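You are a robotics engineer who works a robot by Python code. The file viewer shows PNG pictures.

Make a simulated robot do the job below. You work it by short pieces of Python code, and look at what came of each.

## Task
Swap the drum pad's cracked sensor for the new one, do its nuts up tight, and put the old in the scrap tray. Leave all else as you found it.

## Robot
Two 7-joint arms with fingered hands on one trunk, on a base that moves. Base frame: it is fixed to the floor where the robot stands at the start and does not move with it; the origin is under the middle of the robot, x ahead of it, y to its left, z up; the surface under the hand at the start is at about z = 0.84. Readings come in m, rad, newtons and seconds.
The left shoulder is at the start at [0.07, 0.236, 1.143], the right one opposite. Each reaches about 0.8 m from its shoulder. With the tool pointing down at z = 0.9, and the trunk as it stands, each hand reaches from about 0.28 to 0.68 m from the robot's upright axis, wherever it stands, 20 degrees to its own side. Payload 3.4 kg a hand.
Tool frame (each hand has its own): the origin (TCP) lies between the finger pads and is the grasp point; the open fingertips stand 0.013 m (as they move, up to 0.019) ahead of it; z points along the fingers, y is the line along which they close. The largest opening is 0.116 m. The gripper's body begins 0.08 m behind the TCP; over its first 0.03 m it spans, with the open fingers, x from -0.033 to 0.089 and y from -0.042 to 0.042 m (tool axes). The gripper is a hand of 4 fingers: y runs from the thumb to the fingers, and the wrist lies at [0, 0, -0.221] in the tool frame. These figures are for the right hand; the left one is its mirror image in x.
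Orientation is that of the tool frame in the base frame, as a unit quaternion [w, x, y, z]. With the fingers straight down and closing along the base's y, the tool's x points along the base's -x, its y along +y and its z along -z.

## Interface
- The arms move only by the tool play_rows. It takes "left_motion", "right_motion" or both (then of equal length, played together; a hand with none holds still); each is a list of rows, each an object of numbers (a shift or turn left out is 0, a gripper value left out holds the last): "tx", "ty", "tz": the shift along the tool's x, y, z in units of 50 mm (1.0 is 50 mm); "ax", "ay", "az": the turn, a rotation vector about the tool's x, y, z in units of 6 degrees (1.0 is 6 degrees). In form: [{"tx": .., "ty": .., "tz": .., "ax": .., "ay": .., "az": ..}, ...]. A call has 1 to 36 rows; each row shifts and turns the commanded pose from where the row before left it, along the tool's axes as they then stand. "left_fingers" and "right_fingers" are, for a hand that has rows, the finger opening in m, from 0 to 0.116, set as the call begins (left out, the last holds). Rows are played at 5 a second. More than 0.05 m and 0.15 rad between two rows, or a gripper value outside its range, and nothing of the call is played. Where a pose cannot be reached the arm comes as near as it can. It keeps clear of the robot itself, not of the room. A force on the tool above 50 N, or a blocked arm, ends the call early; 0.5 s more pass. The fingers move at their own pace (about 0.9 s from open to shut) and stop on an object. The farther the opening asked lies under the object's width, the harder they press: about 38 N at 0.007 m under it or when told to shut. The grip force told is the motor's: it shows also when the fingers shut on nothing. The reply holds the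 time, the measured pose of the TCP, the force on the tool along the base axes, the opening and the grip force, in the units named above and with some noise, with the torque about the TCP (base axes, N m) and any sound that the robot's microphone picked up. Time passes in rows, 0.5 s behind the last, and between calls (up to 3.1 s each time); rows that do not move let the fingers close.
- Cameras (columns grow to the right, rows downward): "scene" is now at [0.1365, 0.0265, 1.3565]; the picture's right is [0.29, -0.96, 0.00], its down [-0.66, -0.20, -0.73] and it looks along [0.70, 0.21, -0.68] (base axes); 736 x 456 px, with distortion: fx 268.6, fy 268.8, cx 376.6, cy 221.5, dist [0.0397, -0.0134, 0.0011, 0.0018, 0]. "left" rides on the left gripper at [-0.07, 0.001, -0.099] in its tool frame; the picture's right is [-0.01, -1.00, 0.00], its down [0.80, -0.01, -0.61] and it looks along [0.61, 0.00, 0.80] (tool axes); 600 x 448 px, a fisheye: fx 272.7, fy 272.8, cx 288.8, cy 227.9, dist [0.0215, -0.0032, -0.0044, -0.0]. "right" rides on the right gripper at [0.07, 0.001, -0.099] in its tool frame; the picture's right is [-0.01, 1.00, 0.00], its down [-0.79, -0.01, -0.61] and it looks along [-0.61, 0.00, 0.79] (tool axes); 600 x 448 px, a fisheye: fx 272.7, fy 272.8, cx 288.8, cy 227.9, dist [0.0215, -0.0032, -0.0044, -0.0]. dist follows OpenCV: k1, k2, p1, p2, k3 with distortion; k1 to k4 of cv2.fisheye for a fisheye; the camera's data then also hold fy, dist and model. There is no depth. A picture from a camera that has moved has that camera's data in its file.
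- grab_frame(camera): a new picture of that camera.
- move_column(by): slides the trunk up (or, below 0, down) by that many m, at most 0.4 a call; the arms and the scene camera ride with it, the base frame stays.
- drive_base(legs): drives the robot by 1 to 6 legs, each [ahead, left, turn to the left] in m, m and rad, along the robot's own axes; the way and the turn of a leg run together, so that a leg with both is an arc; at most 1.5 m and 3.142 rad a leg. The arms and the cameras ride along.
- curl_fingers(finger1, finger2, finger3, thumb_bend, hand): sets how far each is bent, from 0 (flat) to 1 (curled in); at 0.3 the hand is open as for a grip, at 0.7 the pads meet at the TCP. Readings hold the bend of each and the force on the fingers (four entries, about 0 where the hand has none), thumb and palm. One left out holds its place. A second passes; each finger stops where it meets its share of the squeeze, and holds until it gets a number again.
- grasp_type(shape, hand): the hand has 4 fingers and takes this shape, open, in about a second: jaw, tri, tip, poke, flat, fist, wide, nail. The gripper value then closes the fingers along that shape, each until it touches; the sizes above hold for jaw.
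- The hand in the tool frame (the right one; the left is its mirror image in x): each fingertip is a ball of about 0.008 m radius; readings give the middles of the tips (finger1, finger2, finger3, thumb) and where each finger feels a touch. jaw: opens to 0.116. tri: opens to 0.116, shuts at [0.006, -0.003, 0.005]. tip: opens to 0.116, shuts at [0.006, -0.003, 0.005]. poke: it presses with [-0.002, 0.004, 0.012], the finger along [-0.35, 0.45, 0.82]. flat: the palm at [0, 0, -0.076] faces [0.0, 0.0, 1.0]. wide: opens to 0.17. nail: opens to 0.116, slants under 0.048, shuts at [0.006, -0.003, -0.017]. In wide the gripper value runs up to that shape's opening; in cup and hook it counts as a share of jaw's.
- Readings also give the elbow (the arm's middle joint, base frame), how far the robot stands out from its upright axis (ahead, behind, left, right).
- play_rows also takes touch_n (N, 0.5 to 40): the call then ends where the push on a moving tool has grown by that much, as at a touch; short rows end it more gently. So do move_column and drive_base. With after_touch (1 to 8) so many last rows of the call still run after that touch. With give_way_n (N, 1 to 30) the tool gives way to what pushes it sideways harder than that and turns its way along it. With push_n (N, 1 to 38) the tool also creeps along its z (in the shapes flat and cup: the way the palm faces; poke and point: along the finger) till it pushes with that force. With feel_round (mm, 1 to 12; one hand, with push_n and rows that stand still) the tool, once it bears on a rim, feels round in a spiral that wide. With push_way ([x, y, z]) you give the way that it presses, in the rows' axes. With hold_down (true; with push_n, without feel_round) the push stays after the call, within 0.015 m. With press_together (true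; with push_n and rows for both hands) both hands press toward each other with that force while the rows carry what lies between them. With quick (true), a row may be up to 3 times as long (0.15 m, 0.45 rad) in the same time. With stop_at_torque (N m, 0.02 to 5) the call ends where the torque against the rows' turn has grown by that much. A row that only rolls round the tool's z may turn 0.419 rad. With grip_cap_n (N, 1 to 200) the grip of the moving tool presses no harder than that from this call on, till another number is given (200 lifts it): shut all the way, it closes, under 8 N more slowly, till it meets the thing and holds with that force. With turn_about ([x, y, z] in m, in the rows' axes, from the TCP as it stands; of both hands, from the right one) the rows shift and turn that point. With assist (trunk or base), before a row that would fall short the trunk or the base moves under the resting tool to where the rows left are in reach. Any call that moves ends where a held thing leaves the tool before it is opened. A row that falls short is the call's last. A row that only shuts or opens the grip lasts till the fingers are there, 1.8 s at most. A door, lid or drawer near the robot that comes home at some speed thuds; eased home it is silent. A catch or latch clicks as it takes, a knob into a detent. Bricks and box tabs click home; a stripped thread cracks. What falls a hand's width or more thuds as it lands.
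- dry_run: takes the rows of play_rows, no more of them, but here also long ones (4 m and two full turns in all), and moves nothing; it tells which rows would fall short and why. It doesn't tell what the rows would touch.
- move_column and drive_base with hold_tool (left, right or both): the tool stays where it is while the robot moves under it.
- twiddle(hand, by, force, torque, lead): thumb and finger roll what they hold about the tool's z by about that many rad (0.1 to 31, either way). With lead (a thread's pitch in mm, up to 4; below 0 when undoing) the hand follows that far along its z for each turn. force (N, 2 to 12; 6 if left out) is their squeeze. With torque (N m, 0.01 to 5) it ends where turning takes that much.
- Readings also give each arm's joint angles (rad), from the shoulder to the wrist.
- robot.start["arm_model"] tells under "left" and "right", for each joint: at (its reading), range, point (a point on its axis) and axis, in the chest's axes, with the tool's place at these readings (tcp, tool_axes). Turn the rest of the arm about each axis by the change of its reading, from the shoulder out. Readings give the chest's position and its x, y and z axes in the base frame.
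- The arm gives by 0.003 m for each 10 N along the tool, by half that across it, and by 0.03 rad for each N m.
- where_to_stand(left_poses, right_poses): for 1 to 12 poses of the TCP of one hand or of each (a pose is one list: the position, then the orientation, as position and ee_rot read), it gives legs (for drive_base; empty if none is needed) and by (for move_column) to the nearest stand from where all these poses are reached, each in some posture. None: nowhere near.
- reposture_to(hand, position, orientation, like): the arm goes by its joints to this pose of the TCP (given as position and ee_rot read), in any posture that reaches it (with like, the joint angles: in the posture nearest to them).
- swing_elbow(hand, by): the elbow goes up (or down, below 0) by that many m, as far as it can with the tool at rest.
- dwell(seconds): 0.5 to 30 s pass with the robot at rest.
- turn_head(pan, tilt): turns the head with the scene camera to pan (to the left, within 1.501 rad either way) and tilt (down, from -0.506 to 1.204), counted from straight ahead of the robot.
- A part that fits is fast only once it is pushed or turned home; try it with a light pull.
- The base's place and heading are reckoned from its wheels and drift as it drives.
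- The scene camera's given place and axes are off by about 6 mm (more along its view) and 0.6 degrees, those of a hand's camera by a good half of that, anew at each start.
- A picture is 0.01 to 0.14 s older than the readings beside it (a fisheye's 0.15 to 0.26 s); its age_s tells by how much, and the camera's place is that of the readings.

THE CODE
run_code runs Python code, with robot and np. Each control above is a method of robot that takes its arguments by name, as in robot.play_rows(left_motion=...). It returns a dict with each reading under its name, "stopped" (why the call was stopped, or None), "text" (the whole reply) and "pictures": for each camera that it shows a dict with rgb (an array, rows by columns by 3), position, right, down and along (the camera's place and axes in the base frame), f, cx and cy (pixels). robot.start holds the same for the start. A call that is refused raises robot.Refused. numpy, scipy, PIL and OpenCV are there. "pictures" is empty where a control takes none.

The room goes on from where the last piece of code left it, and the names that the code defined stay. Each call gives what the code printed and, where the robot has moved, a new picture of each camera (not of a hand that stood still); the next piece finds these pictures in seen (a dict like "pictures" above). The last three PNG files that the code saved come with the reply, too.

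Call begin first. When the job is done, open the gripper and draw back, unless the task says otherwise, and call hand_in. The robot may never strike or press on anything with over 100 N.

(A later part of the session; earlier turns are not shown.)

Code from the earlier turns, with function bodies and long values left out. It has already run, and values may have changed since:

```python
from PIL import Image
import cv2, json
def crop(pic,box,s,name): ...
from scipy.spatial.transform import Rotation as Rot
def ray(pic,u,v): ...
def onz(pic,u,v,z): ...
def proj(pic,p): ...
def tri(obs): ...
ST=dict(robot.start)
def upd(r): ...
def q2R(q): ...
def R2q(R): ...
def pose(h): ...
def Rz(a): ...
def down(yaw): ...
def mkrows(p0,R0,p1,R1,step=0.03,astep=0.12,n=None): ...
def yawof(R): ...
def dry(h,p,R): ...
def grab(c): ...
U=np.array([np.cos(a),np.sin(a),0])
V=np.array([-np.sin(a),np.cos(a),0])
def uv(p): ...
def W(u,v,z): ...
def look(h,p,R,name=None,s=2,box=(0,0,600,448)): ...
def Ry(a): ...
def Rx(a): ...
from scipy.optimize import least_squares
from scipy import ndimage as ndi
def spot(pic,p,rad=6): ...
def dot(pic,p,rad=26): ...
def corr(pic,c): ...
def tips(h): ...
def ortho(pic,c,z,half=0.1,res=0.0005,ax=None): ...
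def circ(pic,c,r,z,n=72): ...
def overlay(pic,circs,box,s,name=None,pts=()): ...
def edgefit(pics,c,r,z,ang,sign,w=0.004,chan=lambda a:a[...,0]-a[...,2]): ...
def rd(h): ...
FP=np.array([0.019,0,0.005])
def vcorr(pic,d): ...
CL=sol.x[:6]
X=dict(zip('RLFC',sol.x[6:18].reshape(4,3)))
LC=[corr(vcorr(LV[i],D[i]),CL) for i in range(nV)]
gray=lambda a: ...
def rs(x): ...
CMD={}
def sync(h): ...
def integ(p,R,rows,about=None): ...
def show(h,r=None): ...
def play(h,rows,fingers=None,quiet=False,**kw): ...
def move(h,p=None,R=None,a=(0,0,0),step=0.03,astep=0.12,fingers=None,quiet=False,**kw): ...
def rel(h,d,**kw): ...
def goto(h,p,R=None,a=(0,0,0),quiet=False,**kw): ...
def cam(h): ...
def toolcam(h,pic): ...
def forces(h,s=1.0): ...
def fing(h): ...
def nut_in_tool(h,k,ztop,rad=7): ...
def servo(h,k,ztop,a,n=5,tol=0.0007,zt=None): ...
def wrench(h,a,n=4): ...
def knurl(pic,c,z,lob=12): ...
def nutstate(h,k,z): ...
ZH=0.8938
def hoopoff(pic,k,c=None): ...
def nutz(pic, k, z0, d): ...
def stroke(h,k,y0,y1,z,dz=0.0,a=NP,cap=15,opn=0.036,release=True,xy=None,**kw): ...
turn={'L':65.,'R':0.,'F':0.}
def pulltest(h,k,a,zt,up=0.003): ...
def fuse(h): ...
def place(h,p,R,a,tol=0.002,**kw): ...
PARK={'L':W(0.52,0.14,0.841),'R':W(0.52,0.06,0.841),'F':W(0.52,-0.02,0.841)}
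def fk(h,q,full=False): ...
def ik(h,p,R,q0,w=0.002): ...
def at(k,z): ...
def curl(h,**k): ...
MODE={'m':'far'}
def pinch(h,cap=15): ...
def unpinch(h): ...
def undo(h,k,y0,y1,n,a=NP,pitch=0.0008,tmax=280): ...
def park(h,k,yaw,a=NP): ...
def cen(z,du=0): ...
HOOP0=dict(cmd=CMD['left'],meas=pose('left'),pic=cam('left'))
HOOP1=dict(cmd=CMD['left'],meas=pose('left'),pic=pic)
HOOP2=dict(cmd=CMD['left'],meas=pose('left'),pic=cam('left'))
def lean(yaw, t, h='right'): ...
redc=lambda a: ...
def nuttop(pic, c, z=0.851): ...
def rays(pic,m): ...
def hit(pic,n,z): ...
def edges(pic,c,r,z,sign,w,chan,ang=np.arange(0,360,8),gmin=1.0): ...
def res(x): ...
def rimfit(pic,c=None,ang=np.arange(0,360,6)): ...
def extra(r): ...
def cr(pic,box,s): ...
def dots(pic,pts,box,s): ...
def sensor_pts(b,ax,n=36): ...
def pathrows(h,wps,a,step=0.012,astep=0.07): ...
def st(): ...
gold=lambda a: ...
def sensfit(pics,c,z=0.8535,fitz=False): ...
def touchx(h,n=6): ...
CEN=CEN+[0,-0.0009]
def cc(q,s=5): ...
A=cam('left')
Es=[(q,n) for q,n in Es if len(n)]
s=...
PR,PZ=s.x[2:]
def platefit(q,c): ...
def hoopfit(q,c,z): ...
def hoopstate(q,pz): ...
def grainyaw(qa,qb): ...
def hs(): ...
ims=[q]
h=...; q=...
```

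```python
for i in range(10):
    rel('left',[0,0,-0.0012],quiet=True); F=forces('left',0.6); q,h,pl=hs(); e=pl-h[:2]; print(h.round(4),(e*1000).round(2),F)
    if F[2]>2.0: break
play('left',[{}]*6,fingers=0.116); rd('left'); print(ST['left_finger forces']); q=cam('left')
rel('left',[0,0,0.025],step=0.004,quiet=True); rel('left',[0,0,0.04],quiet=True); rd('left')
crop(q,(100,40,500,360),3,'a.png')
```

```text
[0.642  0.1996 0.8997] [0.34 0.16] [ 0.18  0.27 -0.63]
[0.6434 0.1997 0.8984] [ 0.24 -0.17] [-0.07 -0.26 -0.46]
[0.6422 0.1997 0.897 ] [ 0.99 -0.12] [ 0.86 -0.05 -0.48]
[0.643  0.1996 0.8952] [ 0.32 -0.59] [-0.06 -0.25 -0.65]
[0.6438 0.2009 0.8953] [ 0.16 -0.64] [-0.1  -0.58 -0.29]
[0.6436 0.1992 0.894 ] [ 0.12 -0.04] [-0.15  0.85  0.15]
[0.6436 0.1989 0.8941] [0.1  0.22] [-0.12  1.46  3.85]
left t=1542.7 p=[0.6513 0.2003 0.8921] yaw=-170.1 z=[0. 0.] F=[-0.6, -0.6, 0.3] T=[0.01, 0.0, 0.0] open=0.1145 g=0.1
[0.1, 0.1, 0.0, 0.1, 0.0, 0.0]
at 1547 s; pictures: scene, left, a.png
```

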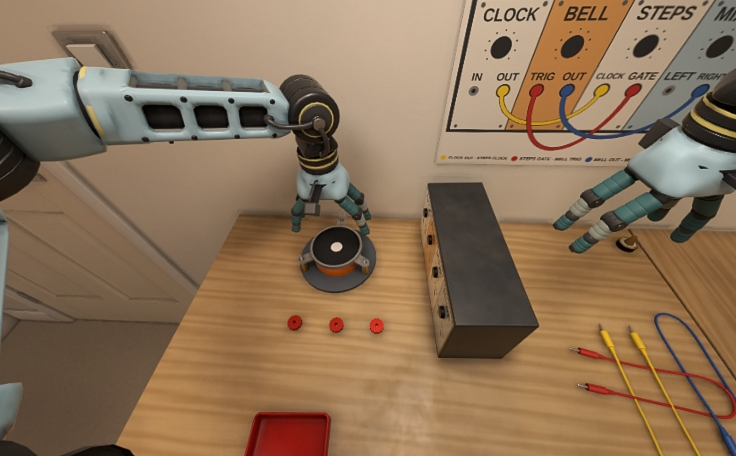

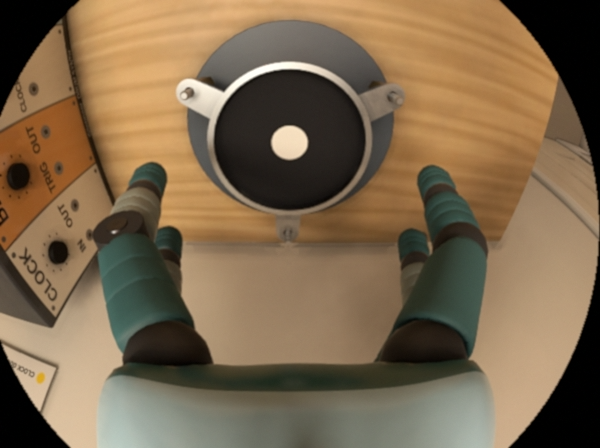

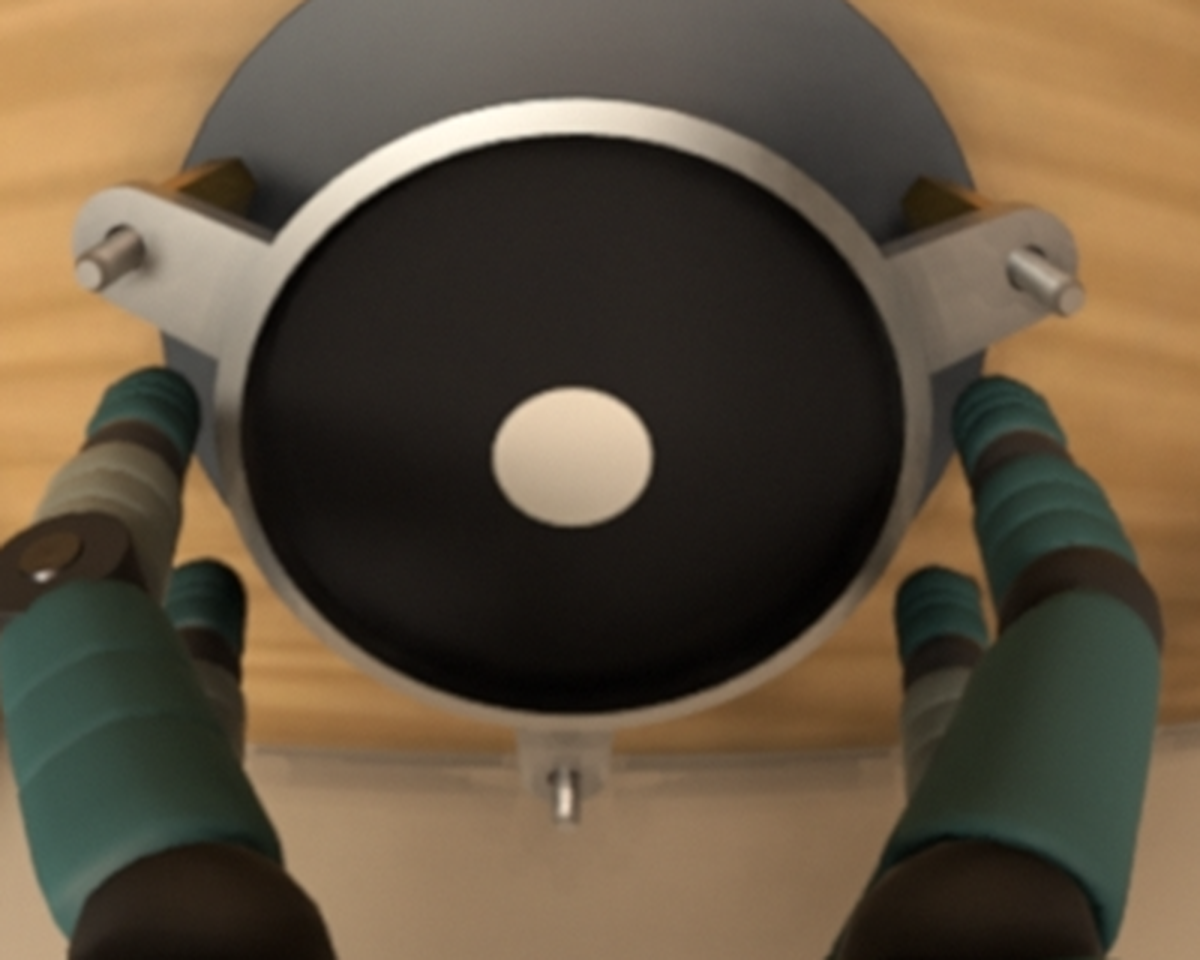

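```python
goto('left',W(0.60,0.14,0.99),down(170),quiet=True)
r=upd(robot.drive_base(legs=[[-0.025,-0.065,0.0]])); print(r['stopped'],r['robot x, y, heading']); rd('left'); sync('left'); sync('right')
PV=[]
for (u,v,z,yw) in [(0.66,0.075,0.95,190),(0.59,0.06,0.94,190),(0.53,0.06,0.92,150),(0.53,0.06,0.92,100)]:
    goto('left',W(u,v,z),down(yw)); PV.append(cam('left'))
print(hoopfit(PV[0],np.r_[CEN,0],ZH),hoopoff(PV[0],'F'),hoopoff(PV[0],'L'))
Image.fromarray(np.vstack([np.hstack([p['rgb'] for p in PV[:2]]),np.hstack([p['rgb'] for p in PV[2:]])])).save('a.png')
redness=lambda a:(a[...,0]-a[...,1])/(a[...,0]+10)*100
def nutfit(pics,c,z,fitz=False,span=100):
    x=np.r_[c[:2],z,0.0126]
    for w in (0.005,0.002,0.0015):
        Es=[]
        for q in pics:
            t0=np.degrees(np.arctan2(*(x[:2]-np.array(q['position'])[:2])[[1,0]])); Es.append((q,rays(q,edges(q,x[:2],x[3],x[2],-1,w,redness,t0+np.arange(-span,span+1,4),0.5))))
        f=lambda x:np.concatenate([np.linalg.norm(hit(q,a,x[2])[:,:2]-x[:2],axis=1)-x[3] for q,a in Es]+[[(x[2]-z)*(0.01 if fitz else 30),(x[3]-0.0126)*1.0]])
        x=least_squares(f,x,loss='cauchy',f_scale=0.0004,x_scale=0.001).x
    return x
cR=onz(PV[1],*proj(PV[1],PARK['R']+[0,0,0.012])[0],0.853)
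for q in PV[1:]: print(nutfit([q],cR,0.853,span=80).round(4))
print(nutfit(PV[1:],cR,0.853,True,80).round(4))
Image.fromarray(np.hstack([overlay(q,[],np.r_[proj(q,cR)[0]-35,proj(q,cR)[0]+35].round(),6) for q in PV[1:]])).save('b.png')
```

```text
None [0.1961, -0.061, 0.184]
at [0.6371 0.1946 0.949 ] err [ 2.2 -0.5 -1. ] left t=1554.4 p=[0.6371 0.1946 0.949 ] yaw=-170.1 z=[0.002 0.   ] F=[-0.5, -0.3, -0.3] T=[0.0, 0.03, 0.0] open=0.1145 g=0.1
at [0.5702 0.1665 0.941 ] err [ 1.3 -1.   1. ] left t=1557.1 p=[0.5702 0.1665 0.941 ] yaw=-170.1 z=[0.002 0.   ] F=[-0.7, -0.7, 0.0] T=[0.02, 0.0, 0.03] open=0.1145 g=0.1
at [0.5098 0.1556 0.9202] err [-0.1 -0.9  0.2] left t=1559.3 p=[0.5098 0.1556 0.9202] yaw=150.0 z=[ 0.003 -0.003] F=[-0.4, 0.2, -0.4] T=[0.03, -0.05, -0.04] open=0.1145 g=0.1
at [0.5094 0.1568 0.9199] err [-0.5  0.3 -0.1] left t=1562.0 p=[0.5094 0.1568 0.9199] yaw=100.3 z=[ 0.002 -0.001] F=[-0.4, 0.3, 0.5] T=[0.0, 0.04, 0.0] open=0.1145 g=0.2
[0.64266828 0.19838527 0.89369064] [0.00014222 0.00041962] [0.0001551  0.00043599]
[0.4988 0.1552 0.853  0.0135]
[0.498  0.1553 0.853  0.013 ]
[0.5    0.1535 0.853  0.013 ]
[0.4986 0.1551 0.8505 0.0136]
at 1562 s; pictures: scene, right, left, a.png, b.png
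```

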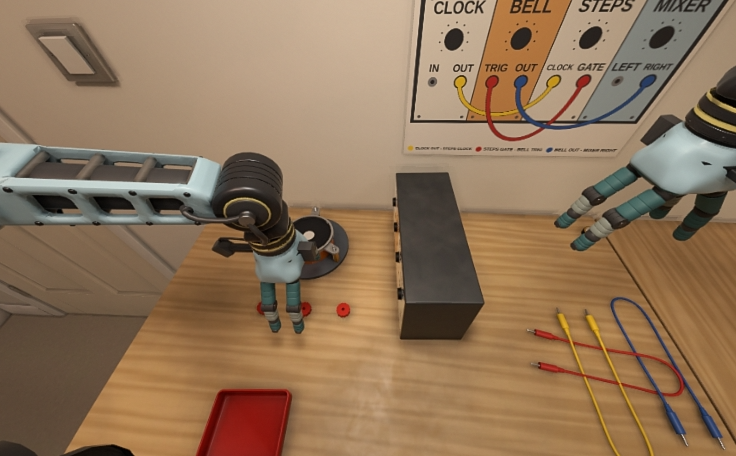

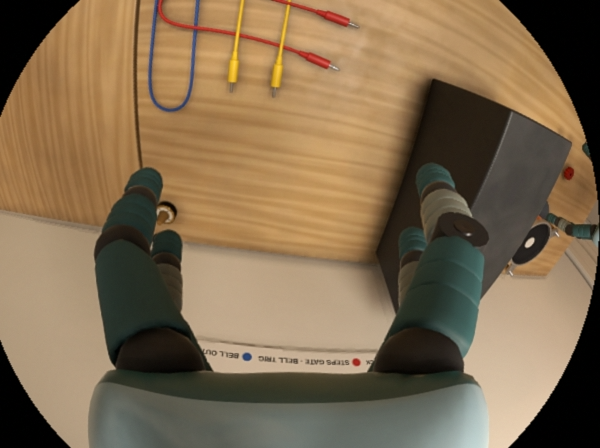

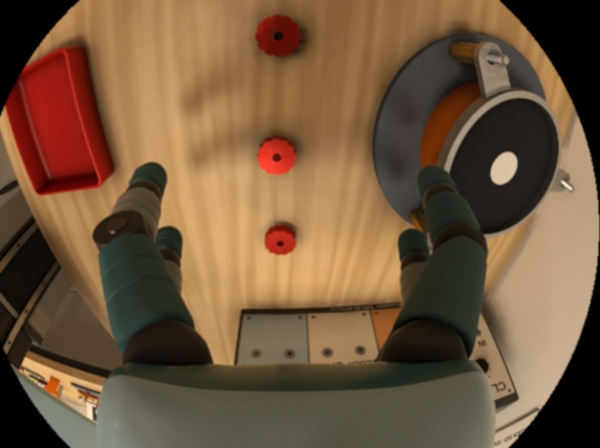

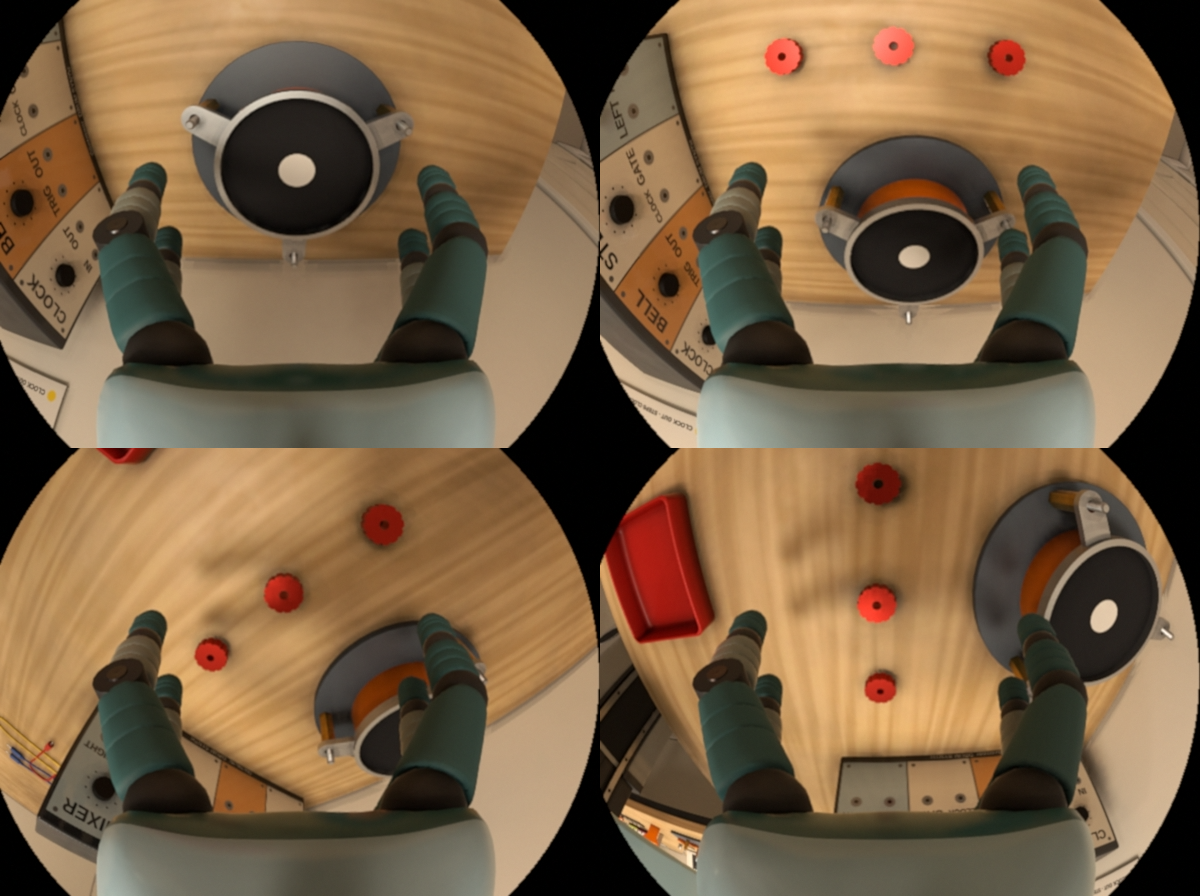

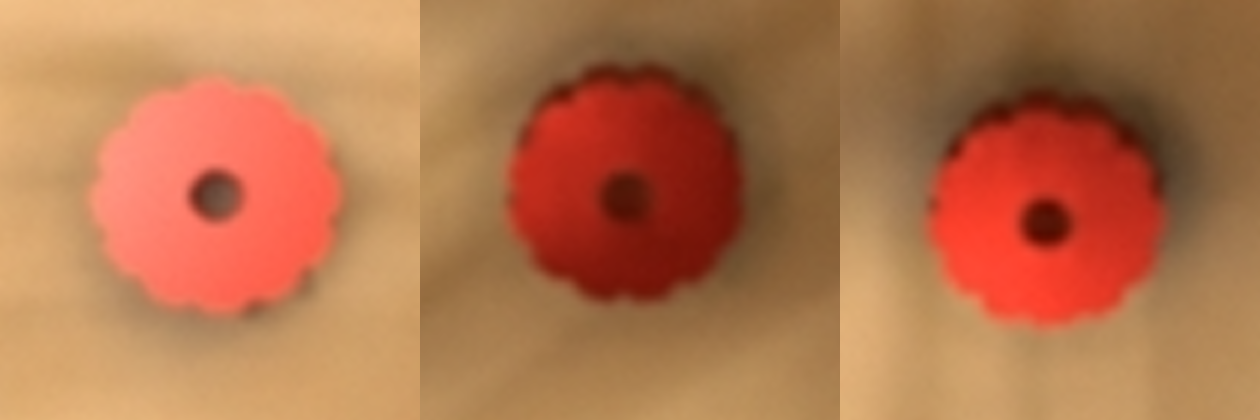

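```python
org=[(proj(q,cR)[0]-35).round() for q in PV[1:]]
print('R',tri([(q,*(o+np.array(t)/6)) for q,o,t in zip(PV[1:],org,[(215,195),(206,197),(206,222)])]))
NUT={}
for k,px in dict(L=[(407.5,58),(383,76),(278.5,36)],F=[(183.5,57),(212,208),(280,243)],R=[(293.5,46),(283.5,146.5),(277,157)]).items():
    NUT[k],e=tri([(q,*t) for q,t in zip(PV[1:],px)]); print(k,NUT[k].round(4),e,nutfit(PV[1:],NUT[k],0.854,True,80).round(4))
goto('left',W(0.52,0.03,0.88)+0.0*V,down(100.6),quiet=True); q=cam('left')
goto('left',W(0.52,0.10,0.875),down(100.6),quiet=True); q2=cam('left')
cs=[(NUT[k],0.013,z) for k in 'RF' for z in (0.841,NUT[k][2])]
overlay(q2,cs,np.array([230,170,350,330]),6,'a.png');
```

```text
R (array([0.49892209, 0.15489265, 0.85476735]), [0.0004, 0.0008, 0.0013])
L [0.4865 0.2314 0.8536] [0.0007, 0.0014, 0.0019] [0.486  0.2315 0.8596 0.0108]
F [0.5139 0.0837 0.8551] [0.0003, 0.0016, 0.0017] [0.5139 0.0812 0.8523 0.0126]
R [0.4991 0.1551 0.8547] [0.0006, 0.0011, 0.0016] [0.4987 0.1551 0.8503 0.0137]
at 1566 s; pictures: scene, left, a.png
```

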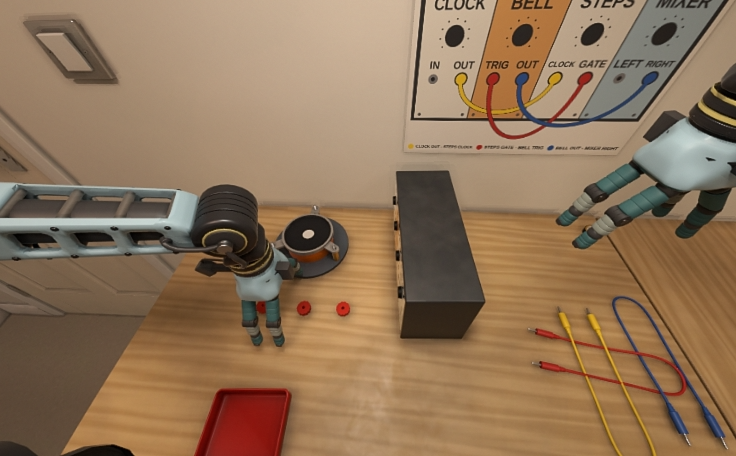

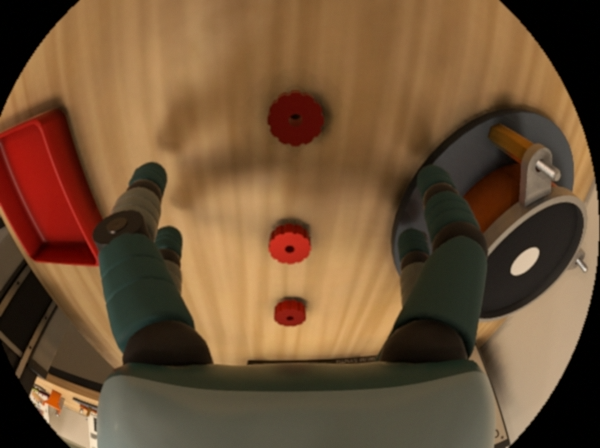

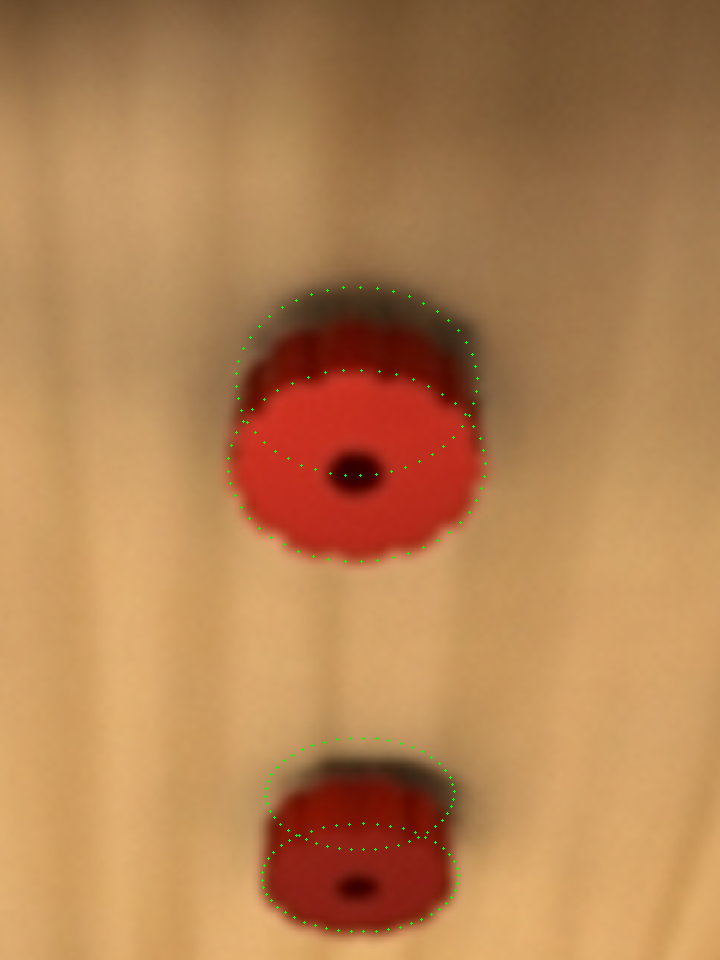

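```python
ZT=0.8547
def holefit(q,c,z):
    x=np.array(c[:2],float)
    for w in (0.0025,0.0012):
        u,v=proj(q,[x[0],x[1],z])[0]; rad=11; ui,vi=int(round(u)),int(round(v))
        g=ndi.gaussian_filter(q['rgb'][vi-rad:vi+rad+1,ui-rad:ui+rad+1,0].astype(float),0.7)
        sm=ndi.uniform_filter(g,6); inner=sm[4:-4,4:-4]; j,i=np.unravel_index(inner.argmin(),inner.shape)
        x=onz(q,ui-rad+i+4-0.5,vi-rad+j+4-0.5,z)[:2]
    for w in (0.0018,0.0012):
        n=rays(q,edges(q,x,0.0028,z,1,w,redc,np.arange(0,360,10),0.2)); a=hit(q,n,z)[:,:2]
        x=least_squares(lambda x:np.linalg.norm(a-x,axis=1)-0.0028,x,loss='cauchy',f_scale=0.0003,x_scale=0.001).x
    return x
def picknut(k,yaw,a,ax=0.0):
    c=NUT[k]; ZG=0.8505
    goto('left',[c[0],c[1],0.885],down(yaw),a=a,quiet=True); q=cam('left'); c=holefit(q,c,ZT); print(c.round(4),nutfit([q],c,ZT,span=70).round(4))
    goto('left',[c[0],c[1],0.860],a=a,step=0.01,quiet=True); goto('left',[c[0],c[1],ZG],a=a,step=0.003,quiet=True)
    for i in range(8):
        q=cam('left'); c=holefit(q,c,ZT); p,R=pose('left'); e=np.r_[c,ZG]-(p+R@(a+[ax,0,0])); et=R.T@e; print(c.round(4),(et*1000).round(1),ST['left_mean force'])
        if abs(et[0])<0.0008 and abs(et[1])<0.0015 and abs(et[2])<0.0011: break
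        rel('left',0.55*e,quiet=True); rd('left')
    pinch('left'); rd('left'); q1=cam('left'); p,R=pose('left'); top=R.T@(np.r_[holefit(q1,c,ZT),ZT]-p); print('top in tool',top.round(4),ST['left_mean force'])
    rel('left',[0,0,0.006],step=0.002,quiet=True); rd('left'); fing('left'); q2=cam('left')
    return top,[q,q1,q2]
goto('left',W(0.52,0.03,0.90),down(120),quiet=True)
MODE['m']='far'; play('left',[{}],grip_cap_n=40,quiet=True)
for i in range(2): curl('left',finger1=0.36,thumb_bend=0.36,finger2=0.565,finger3=0.565)
TOP,ims=picknut('F',120,FP)
Image.fromarray(np.hstack([cr(q,(240,195,340,295),4) for q in ims])).save('a.png')
```

```text
[0.5126 0.0816] [0.5122 0.0818 0.8547 0.0126]
[0.5127 0.0827] [-1.9 -1.6 -0.5] [0.18, -0.11, -0.15]
[0.5128 0.0823] [-1.4  1.3 -0.2] [-0.04, 0.26, -0.04]
[0.5137 0.0804] [ 3.2 -0.1 -0.2] [0.17, 0.26, -0.25]
[0.5142 0.0819] [-1.5 -2.1  0.6] [-0.09, 0.48, -0.34]
[0.5128 0.0836] [-2.5  0.2  0. ] [0.3, 0.04, 0.06]
[0.5141 0.0813] [ 2.7 -0.  -0.3] [0.09, -0.1, 0.23]
[0.5137 0.0809] [1.4 0.4 0.1] [-0.22, 0.23, 0.13]
[0.5144 0.0808] [ 0.8  0.5 -0.7] [0.04, -0.45, -0.11]
top in tool [0.0207 0.0013 0.0001] [-0.4, 0.1, 0.14]
   tips [[-0.0194, 0.0574, 0.0036], [0.0189, 0.0183, 0.003], [0.0192, -0.0177, 0.0031], [-0.0185, -0.0573, 0.0035]] ff [0.0, 11.8, 11.7, 0.1, 0.0, 0.1] bend [0.36, 0.64, 0.64, 0.37] {'left_touch': [None, [0.0188, 0.0131, 0.0024], [0.0179, -0.0127, 0.0029], None]}
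at 1587 s; pictures: scene, left, a.png
```

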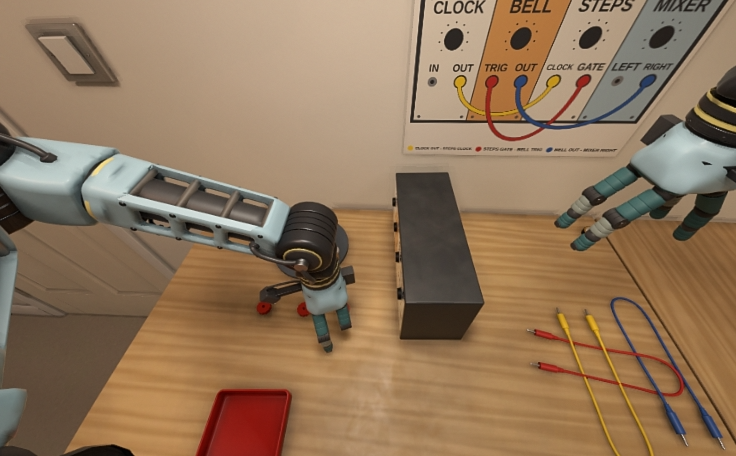

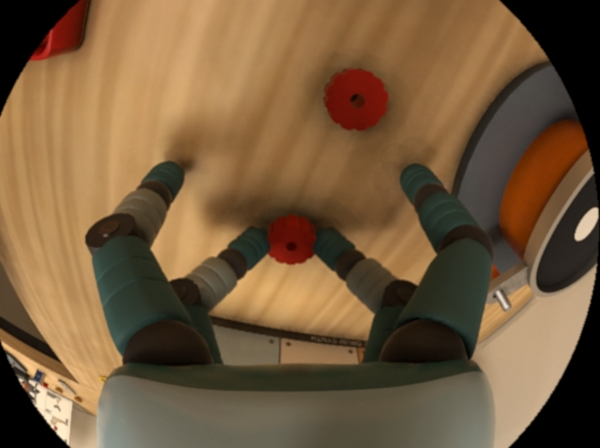

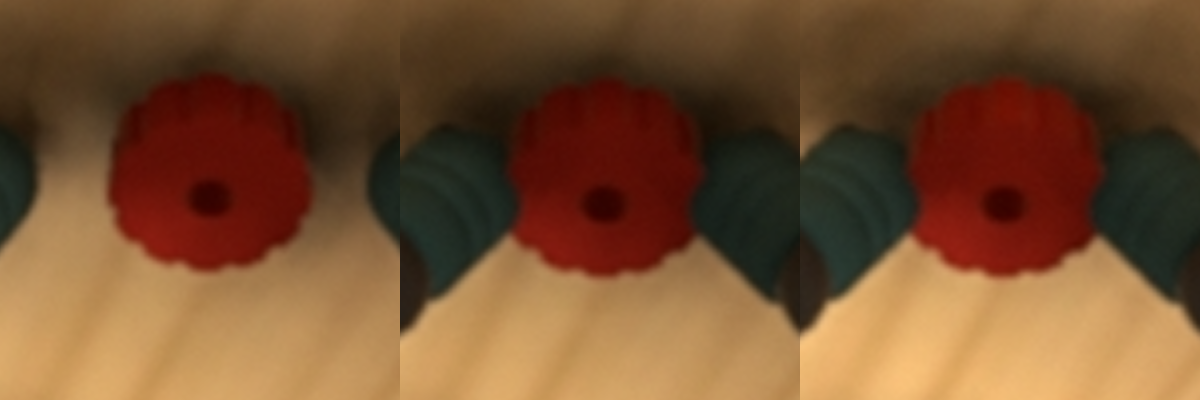

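```python
AN=np.array([0.0198,0.001,-0.0008])
rel('left',[0,0,0.04],step=0.01,quiet=True)
goto('left',W(0.58,0.05,0.945),down(170),a=AN,step=0.015,quiet=True)
for i in range(3): curl('left',finger1=0.03,thumb_bend=0.03)
OFF={k:np.zeros(2) for k in 'RLF'}
goto('left',at('F',0.945)-0.02*U,down(210),a=AN,step=0.015,quiet=True)
goto('left',at('F',0.938),down(210),a=AN,step=0.008); q=cam('left'); d=hoopoff(q,'F'); print(d,ST['stands out'],ST['left_finger forces']); p,R=pose('left')
box=np.array([255,175,335,275]); overlay(q,[(p+R@AN,0.0028,(p+R@AN)[2])],box,10,'a.png',pts=[np.r_[X['F'][:2]+d,0.9021]]);
```

```text
at [0.7153 0.2116 0.9375] err [-0.3  0.9 -0.5] left t=1601.3 p=[0.6977 0.2026 0.9367] yaw=-150.0 z=[ 0.002 -0.001] F=[-0.2, 0.0, 0.4] T=[0.01, -0.02, -0.01] open=0.1636 g=11.3
[ 0.00282536 -0.00077697] [0.594, 0.263, 0.431, 0.559] [0.0, 11.8, 11.7, 0.1, 0.1, 0.1]
at 1601 s; pictures: scene, left, a.png
```

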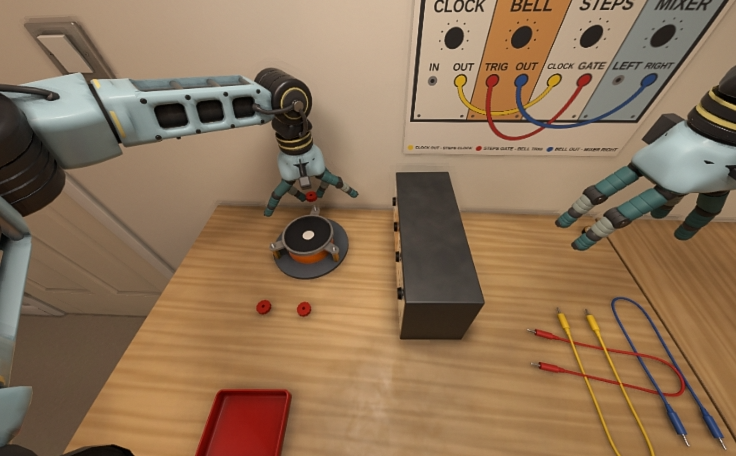

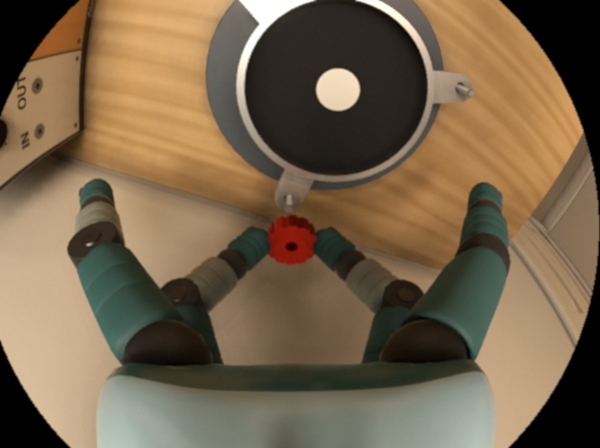

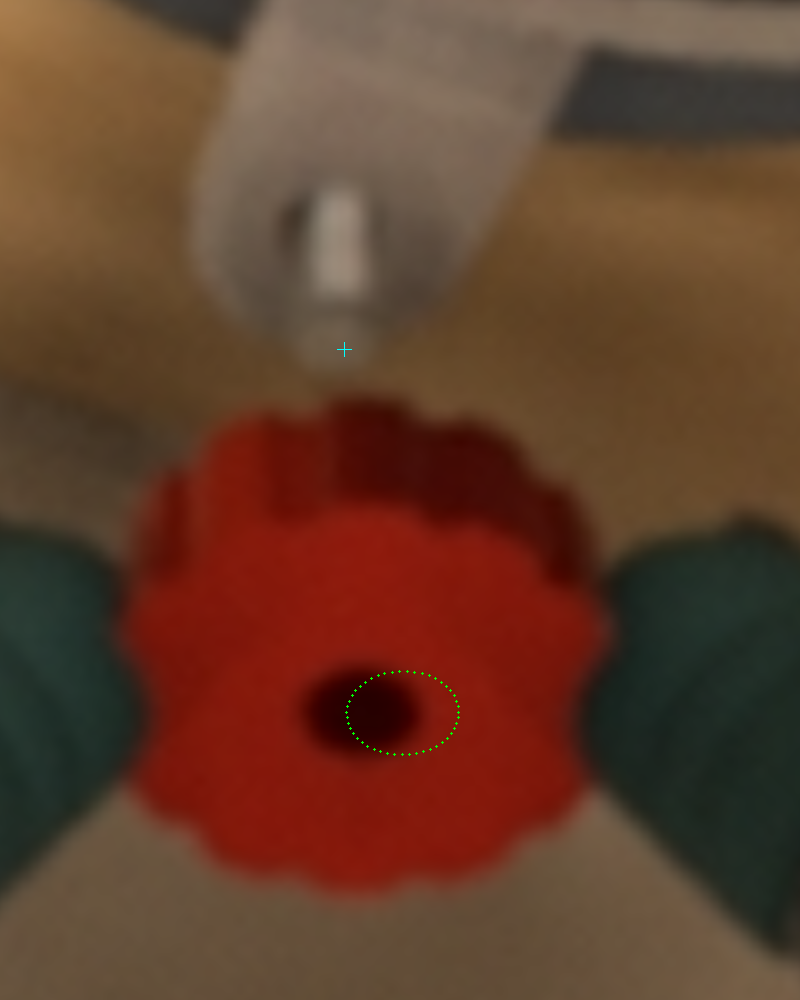

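```python
MS=[]
def msample(q,pz):
    p,R=pz; Rc=np.stack([q['right'],q['down'],q['along']],1); MS.append((R.T@(q['position']-p),R.T@Rc))
for H in (HOOP0,HOOP1,HOOP2): msample(H['pic'],H['meas'])
msample(corr(robot.start['pictures']['left'],CL),(np.array(robot.start['left_position']),q2R(robot.start['left_ee_rot'])))
for i in range(12):
    move('left',at('F',0.945+0.006*(i%2))-0.01*U,down(205+6*(i%2)),a=AN,quiet=True); rd('left'); msample(cam('left'),pose('left'))
Pm=np.array([m[0] for m in MS]); print(Pm.mean(0).round(4),Pm.std(0).round(4))
MP=Pm.mean(0); MR=Rot.from_matrix([m[1] for m in MS]).mean().as_matrix(); print(Rot.from_matrix([MR.T@m[1] for m in MS]).as_rotvec().std(0).round(4))
def ppose(q):
    R=np.stack([q['right'],q['down'],q['along']],1)@MR.T; return q['position']-R@MP,R
for q in ims:
    p,R=ppose(q); print(p.round(4),(R.T@(np.r_[holefit(q,NUT['F'],ZT),ZT]-p)).round(4))
def inhand(q,ztool,a0):
    p,R=ppose(q); g=p+R@np.r_[a0[:2],ztool]; return R.T@(np.r_[holefit(q,g,g[2]),g[2]]-p)
print(inhand(cam('left'),-0.0005,AN))
```

```text
[-0.0715  0.0027 -0.1025] [0.0009 0.0009 0.0007]
[0.0018 0.0015 0.0012]
[0.505  0.0976 0.8565] [0.0192 0.0001 0.0018]
[0.505  0.0976 0.8564] [0.0201 0.001  0.0017]
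[0.5036 0.0967 0.8614] [0.0244 0.0009 0.0066]
[ 0.01835358  0.00086361 -0.00050618]
at 1617 s; pictures: scene, left
```

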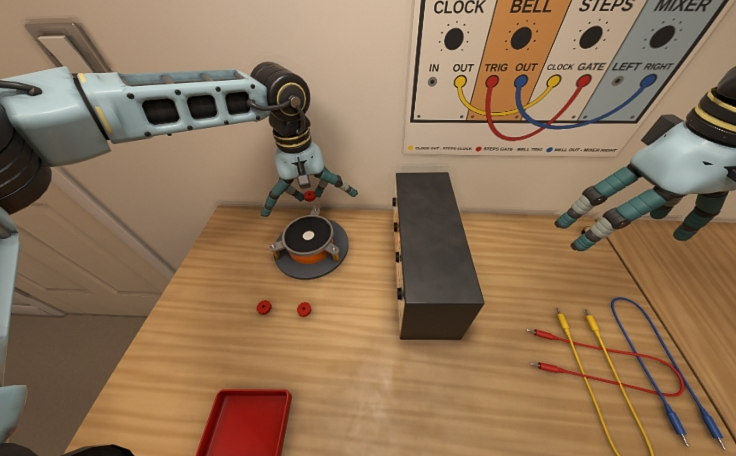

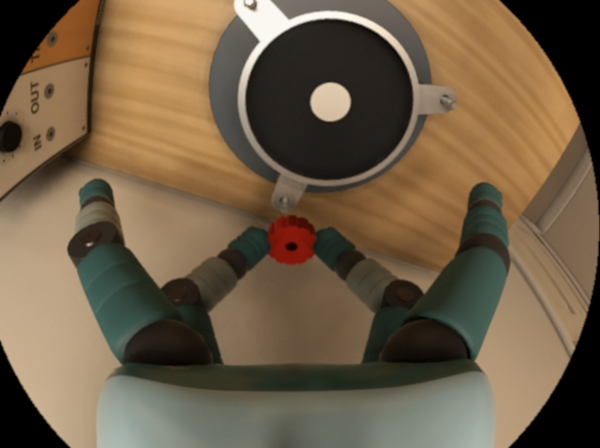

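```python
AN=inhand(cam('left'),0.0,AN); print(AN)
def nuterr(k,AN):
    q=cam('left'); p,R=ppose(q); g=p+R@AN; d=hoopoff(q,k); e=X[k][:2]+d-g[:2]; z=(g[2]+(pose('left')[0]+pose('left')[1]@AN)[2])/2
    return e,z,q
def putnut(k,AN,yaw):
    goto('left',at(k,0.932),down(yaw),a=AN,step=0.008,quiet=True); goto('left',at(k,0.9195),a=AN,step=0.004,quiet=True)
    for i in range(8):
        e,z,q=nuterr(k,AN); print('align',(e*1000).round(1),round(z,4),ST['left_mean force'])
        if np.linalg.norm(e)<0.0006: break
        rel('left',np.r_[0.7*e,0],quiet=True); rd('left')
    return sink(k,AN)
def sink(k,AN,n=22,bias=(0,0)):
    for i in range(n):
        e,z,q=nuterr(k,AN); F=forces('left',0.5); print('sink',(e*1000).round(1),round(z,4),F)
        if F[2]>1.3 and z<0.909: return True,q
        if F[2]>1.3: rel('left',np.r_[0.7*(e+bias),0.0004*(F[2]>2.2)],quiet=True)
        elif z>0.912: rel('left',np.r_[0.5*(e+bias),-0.0012],quiet=True)
        else: rel('left',np.r_[0.00012*F[:2],-0.0015],quiet=True)
    return False,q
ok,q=putnut('F',AN,215); print(ok)
crop(q,(240,180,340,290),7,'a.png')
```

```text
[ 1.87264664e-02  8.42122897e-04 -4.73883135e-06]
align [0.7 0.4] 0.9195 [-0.08, -0.24, 0.06]
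align [0.7 0.1] 0.92 [0.37, -0.22, 0.0]
align [ 0.1 -0.2] 0.9207 [0.01, 0.12, 0.08]
sink [ 0.  -0.2] 0.9207 [ 0.1  -0.17 -0.85]
sink [-0.2 -0.7] 0.9207 [ 0.31 -0.02  0.04]
sink [-0.8 -1.3] 0.9174 [-0.16  0.28 -0.34]
sink [-0.6 -0.2] 0.9162 [-0.03 -0.12 -0.09]
sink [-0.5 -0.4] 0.9143 [-0.01 -0.17 -0.11]
sink [0.8 0. ] 0.9141 [ 0.26 -0.34 -0.12]
sink [0.5 0.8] 0.9128 [-0.35  0.05 -0.11]
sink [0.2 1.5] 0.912 [ 0.21  0.04 -0.23]
sink [-0.3  0.5] 0.9107 [0.13 0.28 0.05]
sink [-0.   1.2] 0.9087 [-0.33 -0.02 -0.18]
sink [-0.5  0.2] 0.9062 [-0.82 -0.49 -1.45]
sink [-0.2  0.6] 0.9062 [-0.85 -0.81 -0.17]
sink [-0.2  0.5] 0.9058 [-0.49 -0.58  2.58]
True
at 1636 s; pictures: scene, left, a.png
```

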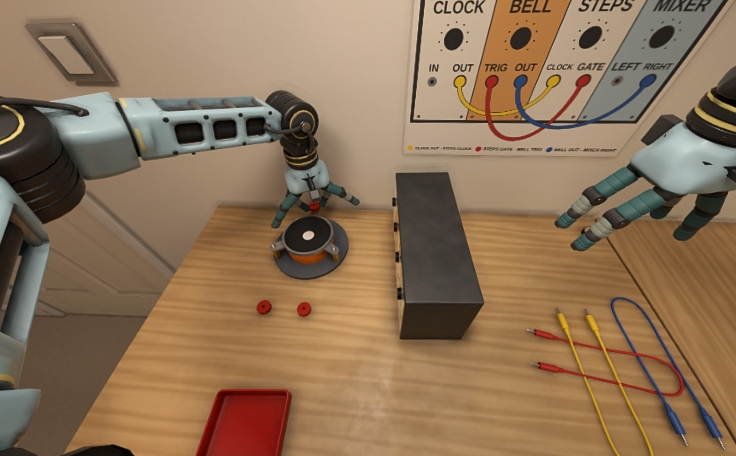

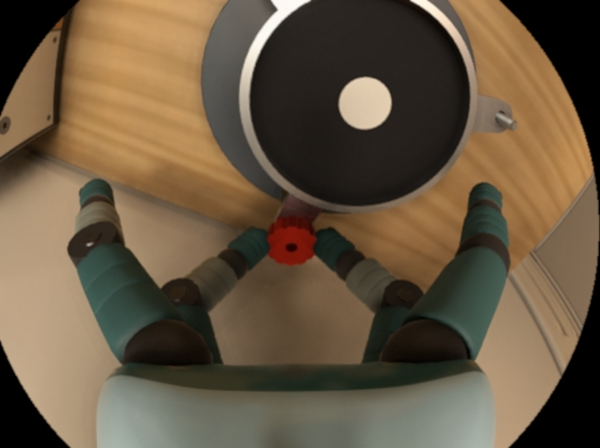

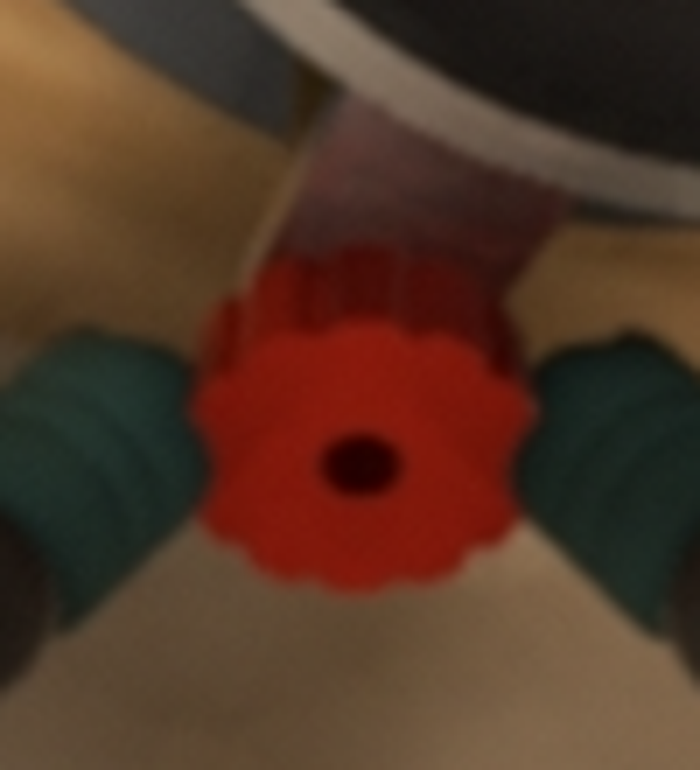

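```python
import inspect
print(MODE, AN, X, OFF, turn)
print(rd('left'))
```

```text
{'m': 'far'} [ 1.87264664e-02  8.42122897e-04 -4.73883135e-06] {'R': array([0.61688158, 0.12820261, 0.9019812 ]), 'L': array([0.59483932, 0.25498287, 0.90209265]), 'F': array([0.71566309, 0.2107245 , 0.90209177]), 'C': array([0.64244561, 0.19792505, 0.88660107])} {'R': array([0., 0.]), 'L': array([0., 0.]), 'F': array([0., 0.])} {'L': 1115.0, 'R': 1185.0, 'F': 1100.0}
{'stopped': None, 'text': 'time_s: 1636.1\nleft_position: [0.7004, 0.2008, 0.9052]\nleft_ee_rot: [-0.002, 0.954, 0.3, 0.0]\nleft_force: [0.5, 0.1, 3.3]\nleft_mean force: [-0.15, -1.01, 3.35]\nleft_torque: [0.03, -0.06, -0.02]\nleft_opening: 0.1636\nleft_grasp_force: 12.9\nleft_shape: fingers\nleft_bend: [0.03, 0.64, 0.64, 0.1]\nleft_finger forces: [0.0, 13.1, 12.5, 0.0, 0.1, 0.0]\nleft_fingertips: [[-0.0192, 0.0904, -0.0096], [0.0189, 0.0183, 0.003], [0.0192, -0.0177, 0.0031], [-0.0194, -0.0889, -0.0088]]\nleft_touch: [-, [0.0192, 0.0133, 0.0035], [0.0185, -0.0136, 0.0033], -]\nleft_joint angles: [1.847, 0.52, -2.037, 1.391, -1.271, 1.304, 2.768]\nleft_elbow: [0.4356, 0.3395, 1.2005]\nright_position: [0.6194, -0.2879, 1.07]\nright_ee_rot: [0.0, -0.174, 0.985, 0.002]\nright_force: [0.5, 0.5, -0.3]\nright_mean force: [-0.01, 0.02, 0.03]\nright_torque: [0.0, -0.02, 0.0]\nright_opening: 0.116\nright_grasp_force: 0.0\nright_shape: jaw\nright_bend: [0.29, 0.3, 0.3, 0.3]\nright_finger forces: [0.1, 0.0, 0.0, 0.1, 0.0, 0.0]\nright_fingertips: [[0.0188, 0.0674, 0.0053], [-0.0194, 0.0659, 0.0047], [-0.0193, -0.0657, 0.0052], [0.0187, -0.0657, 0.0042]]\nright_joint angles: [2.096, 1.306, -1.648, 2.073, -1.232, 1.873, 2.224]\nright_elbow: [0.4425, -0.5145, 1.1932]\ntrunk travel left (down, up): [-0.65, 0.29]\nrobot x, y, heading: [0.1962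, -0.061, 0.184]\nstands out: [0.597, 0.263, 0.425, 0.559]\nchest position: [0.197, -0.0619, 1.1436]\nchest axes: [[0.9826, 0.1856, -0.0022], [-0.1856, 0.9826, 0.0009], [0.0024, -0.0005, 1.0]]\nhead pan, tilt: [0.051, 0.852]', 'time_s': 1636.1, 'left_position': [0.7004, 0.2008, 0.9052], 'left_ee_rot': [-0.002, 0.954, 0.3, 0.0], 'left_force': [0.5, 0.1, 3.3], 'left_mean force': [-0.15, -1.01, 3.35], 'left_torque': [0.03, -0.06, -0.02], 'left_opening': 0.1636, 'left_grasp_force': 12.9, 'left_shape': 'fingers', 'left_bend': [0.03, 0.64, 0.64, 0.1], 'left_finger forces': [0.0, 13.1, 12.5, 0.0, 0.1, 0.0], 'left_fingertips': [[-0.0192, 0.0904, -0.0096], [0.0189, 0.0183, 0.003], [0.0192, -0.0177, 0.0031], [-0.0194, -0.0889, -0.0088]], 'left_touch': [None, [0.0192, 0.0133, 0.0035], [0.0185, -0.0136, 0.0033], None], 'left_joint angles': [1.847, 0.52, -2.037, 1.391, -1.271, 1.304, 2.768], 'left_elbow': [0.4356, 0.3395, 1.2005], 'right_position': [0.6194, -0.2879, 1.07], 'right_ee_rot': [0.0, -0.174, 0.985, 0.002], 'right_force': [0.5, 0.5, -0.3], 'right_mean force': [-0.01, 0.02, 0.03], 'right_torque': [0.0, -0.02, 0.0], 'right_opening': 0.116, 'right_grasp_force': 0.0, 'right_shape': 'jaw', 'right_bend': [0.29, 0.3, 0.3, 0.3], 'right_finger forces': [0.1, 0.0, 0.0, 0.1, 0.0, 0.0], 'right_fingertips': [[0.0188, 0.0674, 0.0053], [-0.0194, 0.0659, 0.0047], [-0.0193, -0.0657, 0.0052], [0.0187, -0.0657, 0.0042]], 'right_joint angles': [2.096, 1.306, -1.648, 2.073, -1.232, 1.873, 2.224], 'right_elbow': [0.4425, -0.5145, 1.1932], 'trunk travel left (down, up)': [-0.65, 0.29], 'robot x, y, heading': [0.1962, -0.061, 0.184], 'stands out': [0.597, 0.263, 0.425, 0.559], 'chest position': [0.197, -0.0619, 1.1436], 'chest axes': [[0.9826, 0.1856, -0.0022], [-0.1856, 0.9826, 0.0009], [0.0024,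 -0.0005, 1.0]], 'head pan, tilt': [0.051, 0.852], 'pictures': {}}
at 1636 s; pictures: scene
```

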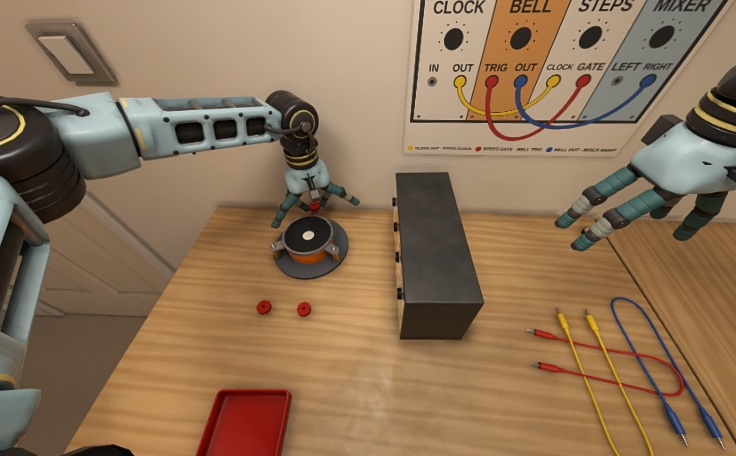

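```python
def yawof(h):
    R=CMD[h][1]
    ys=np.arange(-180,360,0.5); 
    return [y for y in ys if Rot.from_matrix(down(y).T@R).magnitude()<0.012]
print(yawof('left'))
k='F'
q0=cam('left')
p,R=CMD['left']; g=p+R@AN; print(g, wrench('left',AN))
print(nutstate('left','F',0.9052)[:2])
for y in (200,185,170,160):
    r=move('left',g+[0,0,-0.0008*(215-y)/360],down(y),a=AN,quiet=True,astep=0.09); extra(r)
    F,T=wrench('left',AN,3); print(y,F.round(1),T.round(3),ST['left_finger forces'],ST['stands out'][0])
print(nutstate('left','F',0.9052)[:2])
```

```text
[np.float64(-145.5), np.float64(-145.0), np.float64(-144.5), np.float64(214.5), np.float64(215.0), np.float64(215.5)]
[0.71622293 0.20991149 0.90358717] (array([ 0.11  , -0.6025,  3.4575]), array([-0.01468341,  0.00225754,  0.01564544]))
(array([0.71404864, 0.2084946 , 0.9052    ]), (np.float32(11.343989), array([132., 340., 230.,  96., 177., 185., 155., 148.,  80.,  72.],
      dtype=float32)))
200 [-1.1 -1.3  3.2] [-0.018  0.003  0.031] [0.0, 13.1, 12.4, 0.1, 0.1, 0.1] 0.595
185 [-0.3  0.   3.7] [-0.016 -0.003  0.039] [0.0, 12.7, 13.2, 0.0, 0.0, 0.0] 0.595
170 [-0.5 -0.8  3.4] [0.017 0.006 0.017] [0.0, 13.2, 12.4, 0.1, 0.0, 0.0] 0.596
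160 [0.3 0.1 2.3] [-0.024  0.016  0.03 ] [0.0, 12.5, 12.8, 0.1, 0.0, 0.0] 0.602
(array([0.71373542, 0.21233732, 0.9052    ]), (np.float32(10.163601), array([ 75., 443., 233., 150., 220.,  29.,  94., 173., 152.,   5.],
      dtype=float32)))
at 1648 s; pictures: scene, left
```

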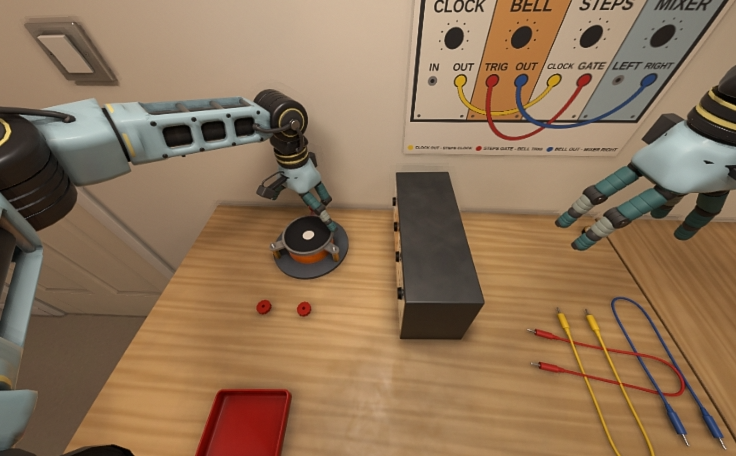

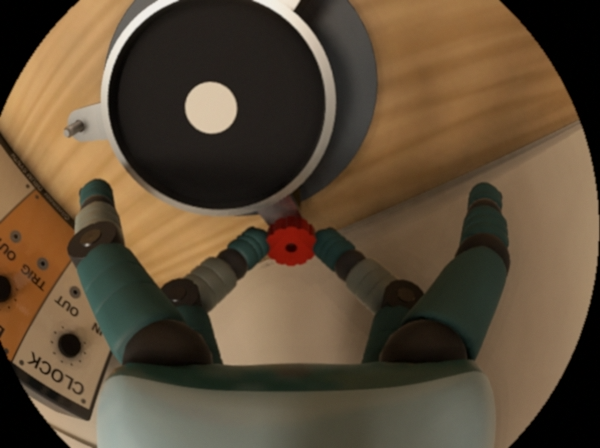

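```python
for i in range(4):
    rel('left',[0,0,0.001],step=0.001,quiet=True); F=forces('left',0.6); p,R=pose('left'); print(i,F,(p+R@AN).round(4))
pic=cam('left'); d=hoopoff(pic,'F'); print(d*1000,nutz(pic,'F',0.905,d))
```

```text
0 [0.03 0.99 2.03] [0.716  0.2099 0.9046]
1 [-0.39  0.78 -2.22] [0.7152 0.2103 0.9066]
2 [-0.57 -0.49 -3.45] [0.7152 0.2105 0.9069]
3 [-1.8  -0.01 -5.16] [0.7179 0.2105 0.9059]
[-0.46380138  1.5067669 ] 0.905559990801839
at 1653 s; pictures: scene
```

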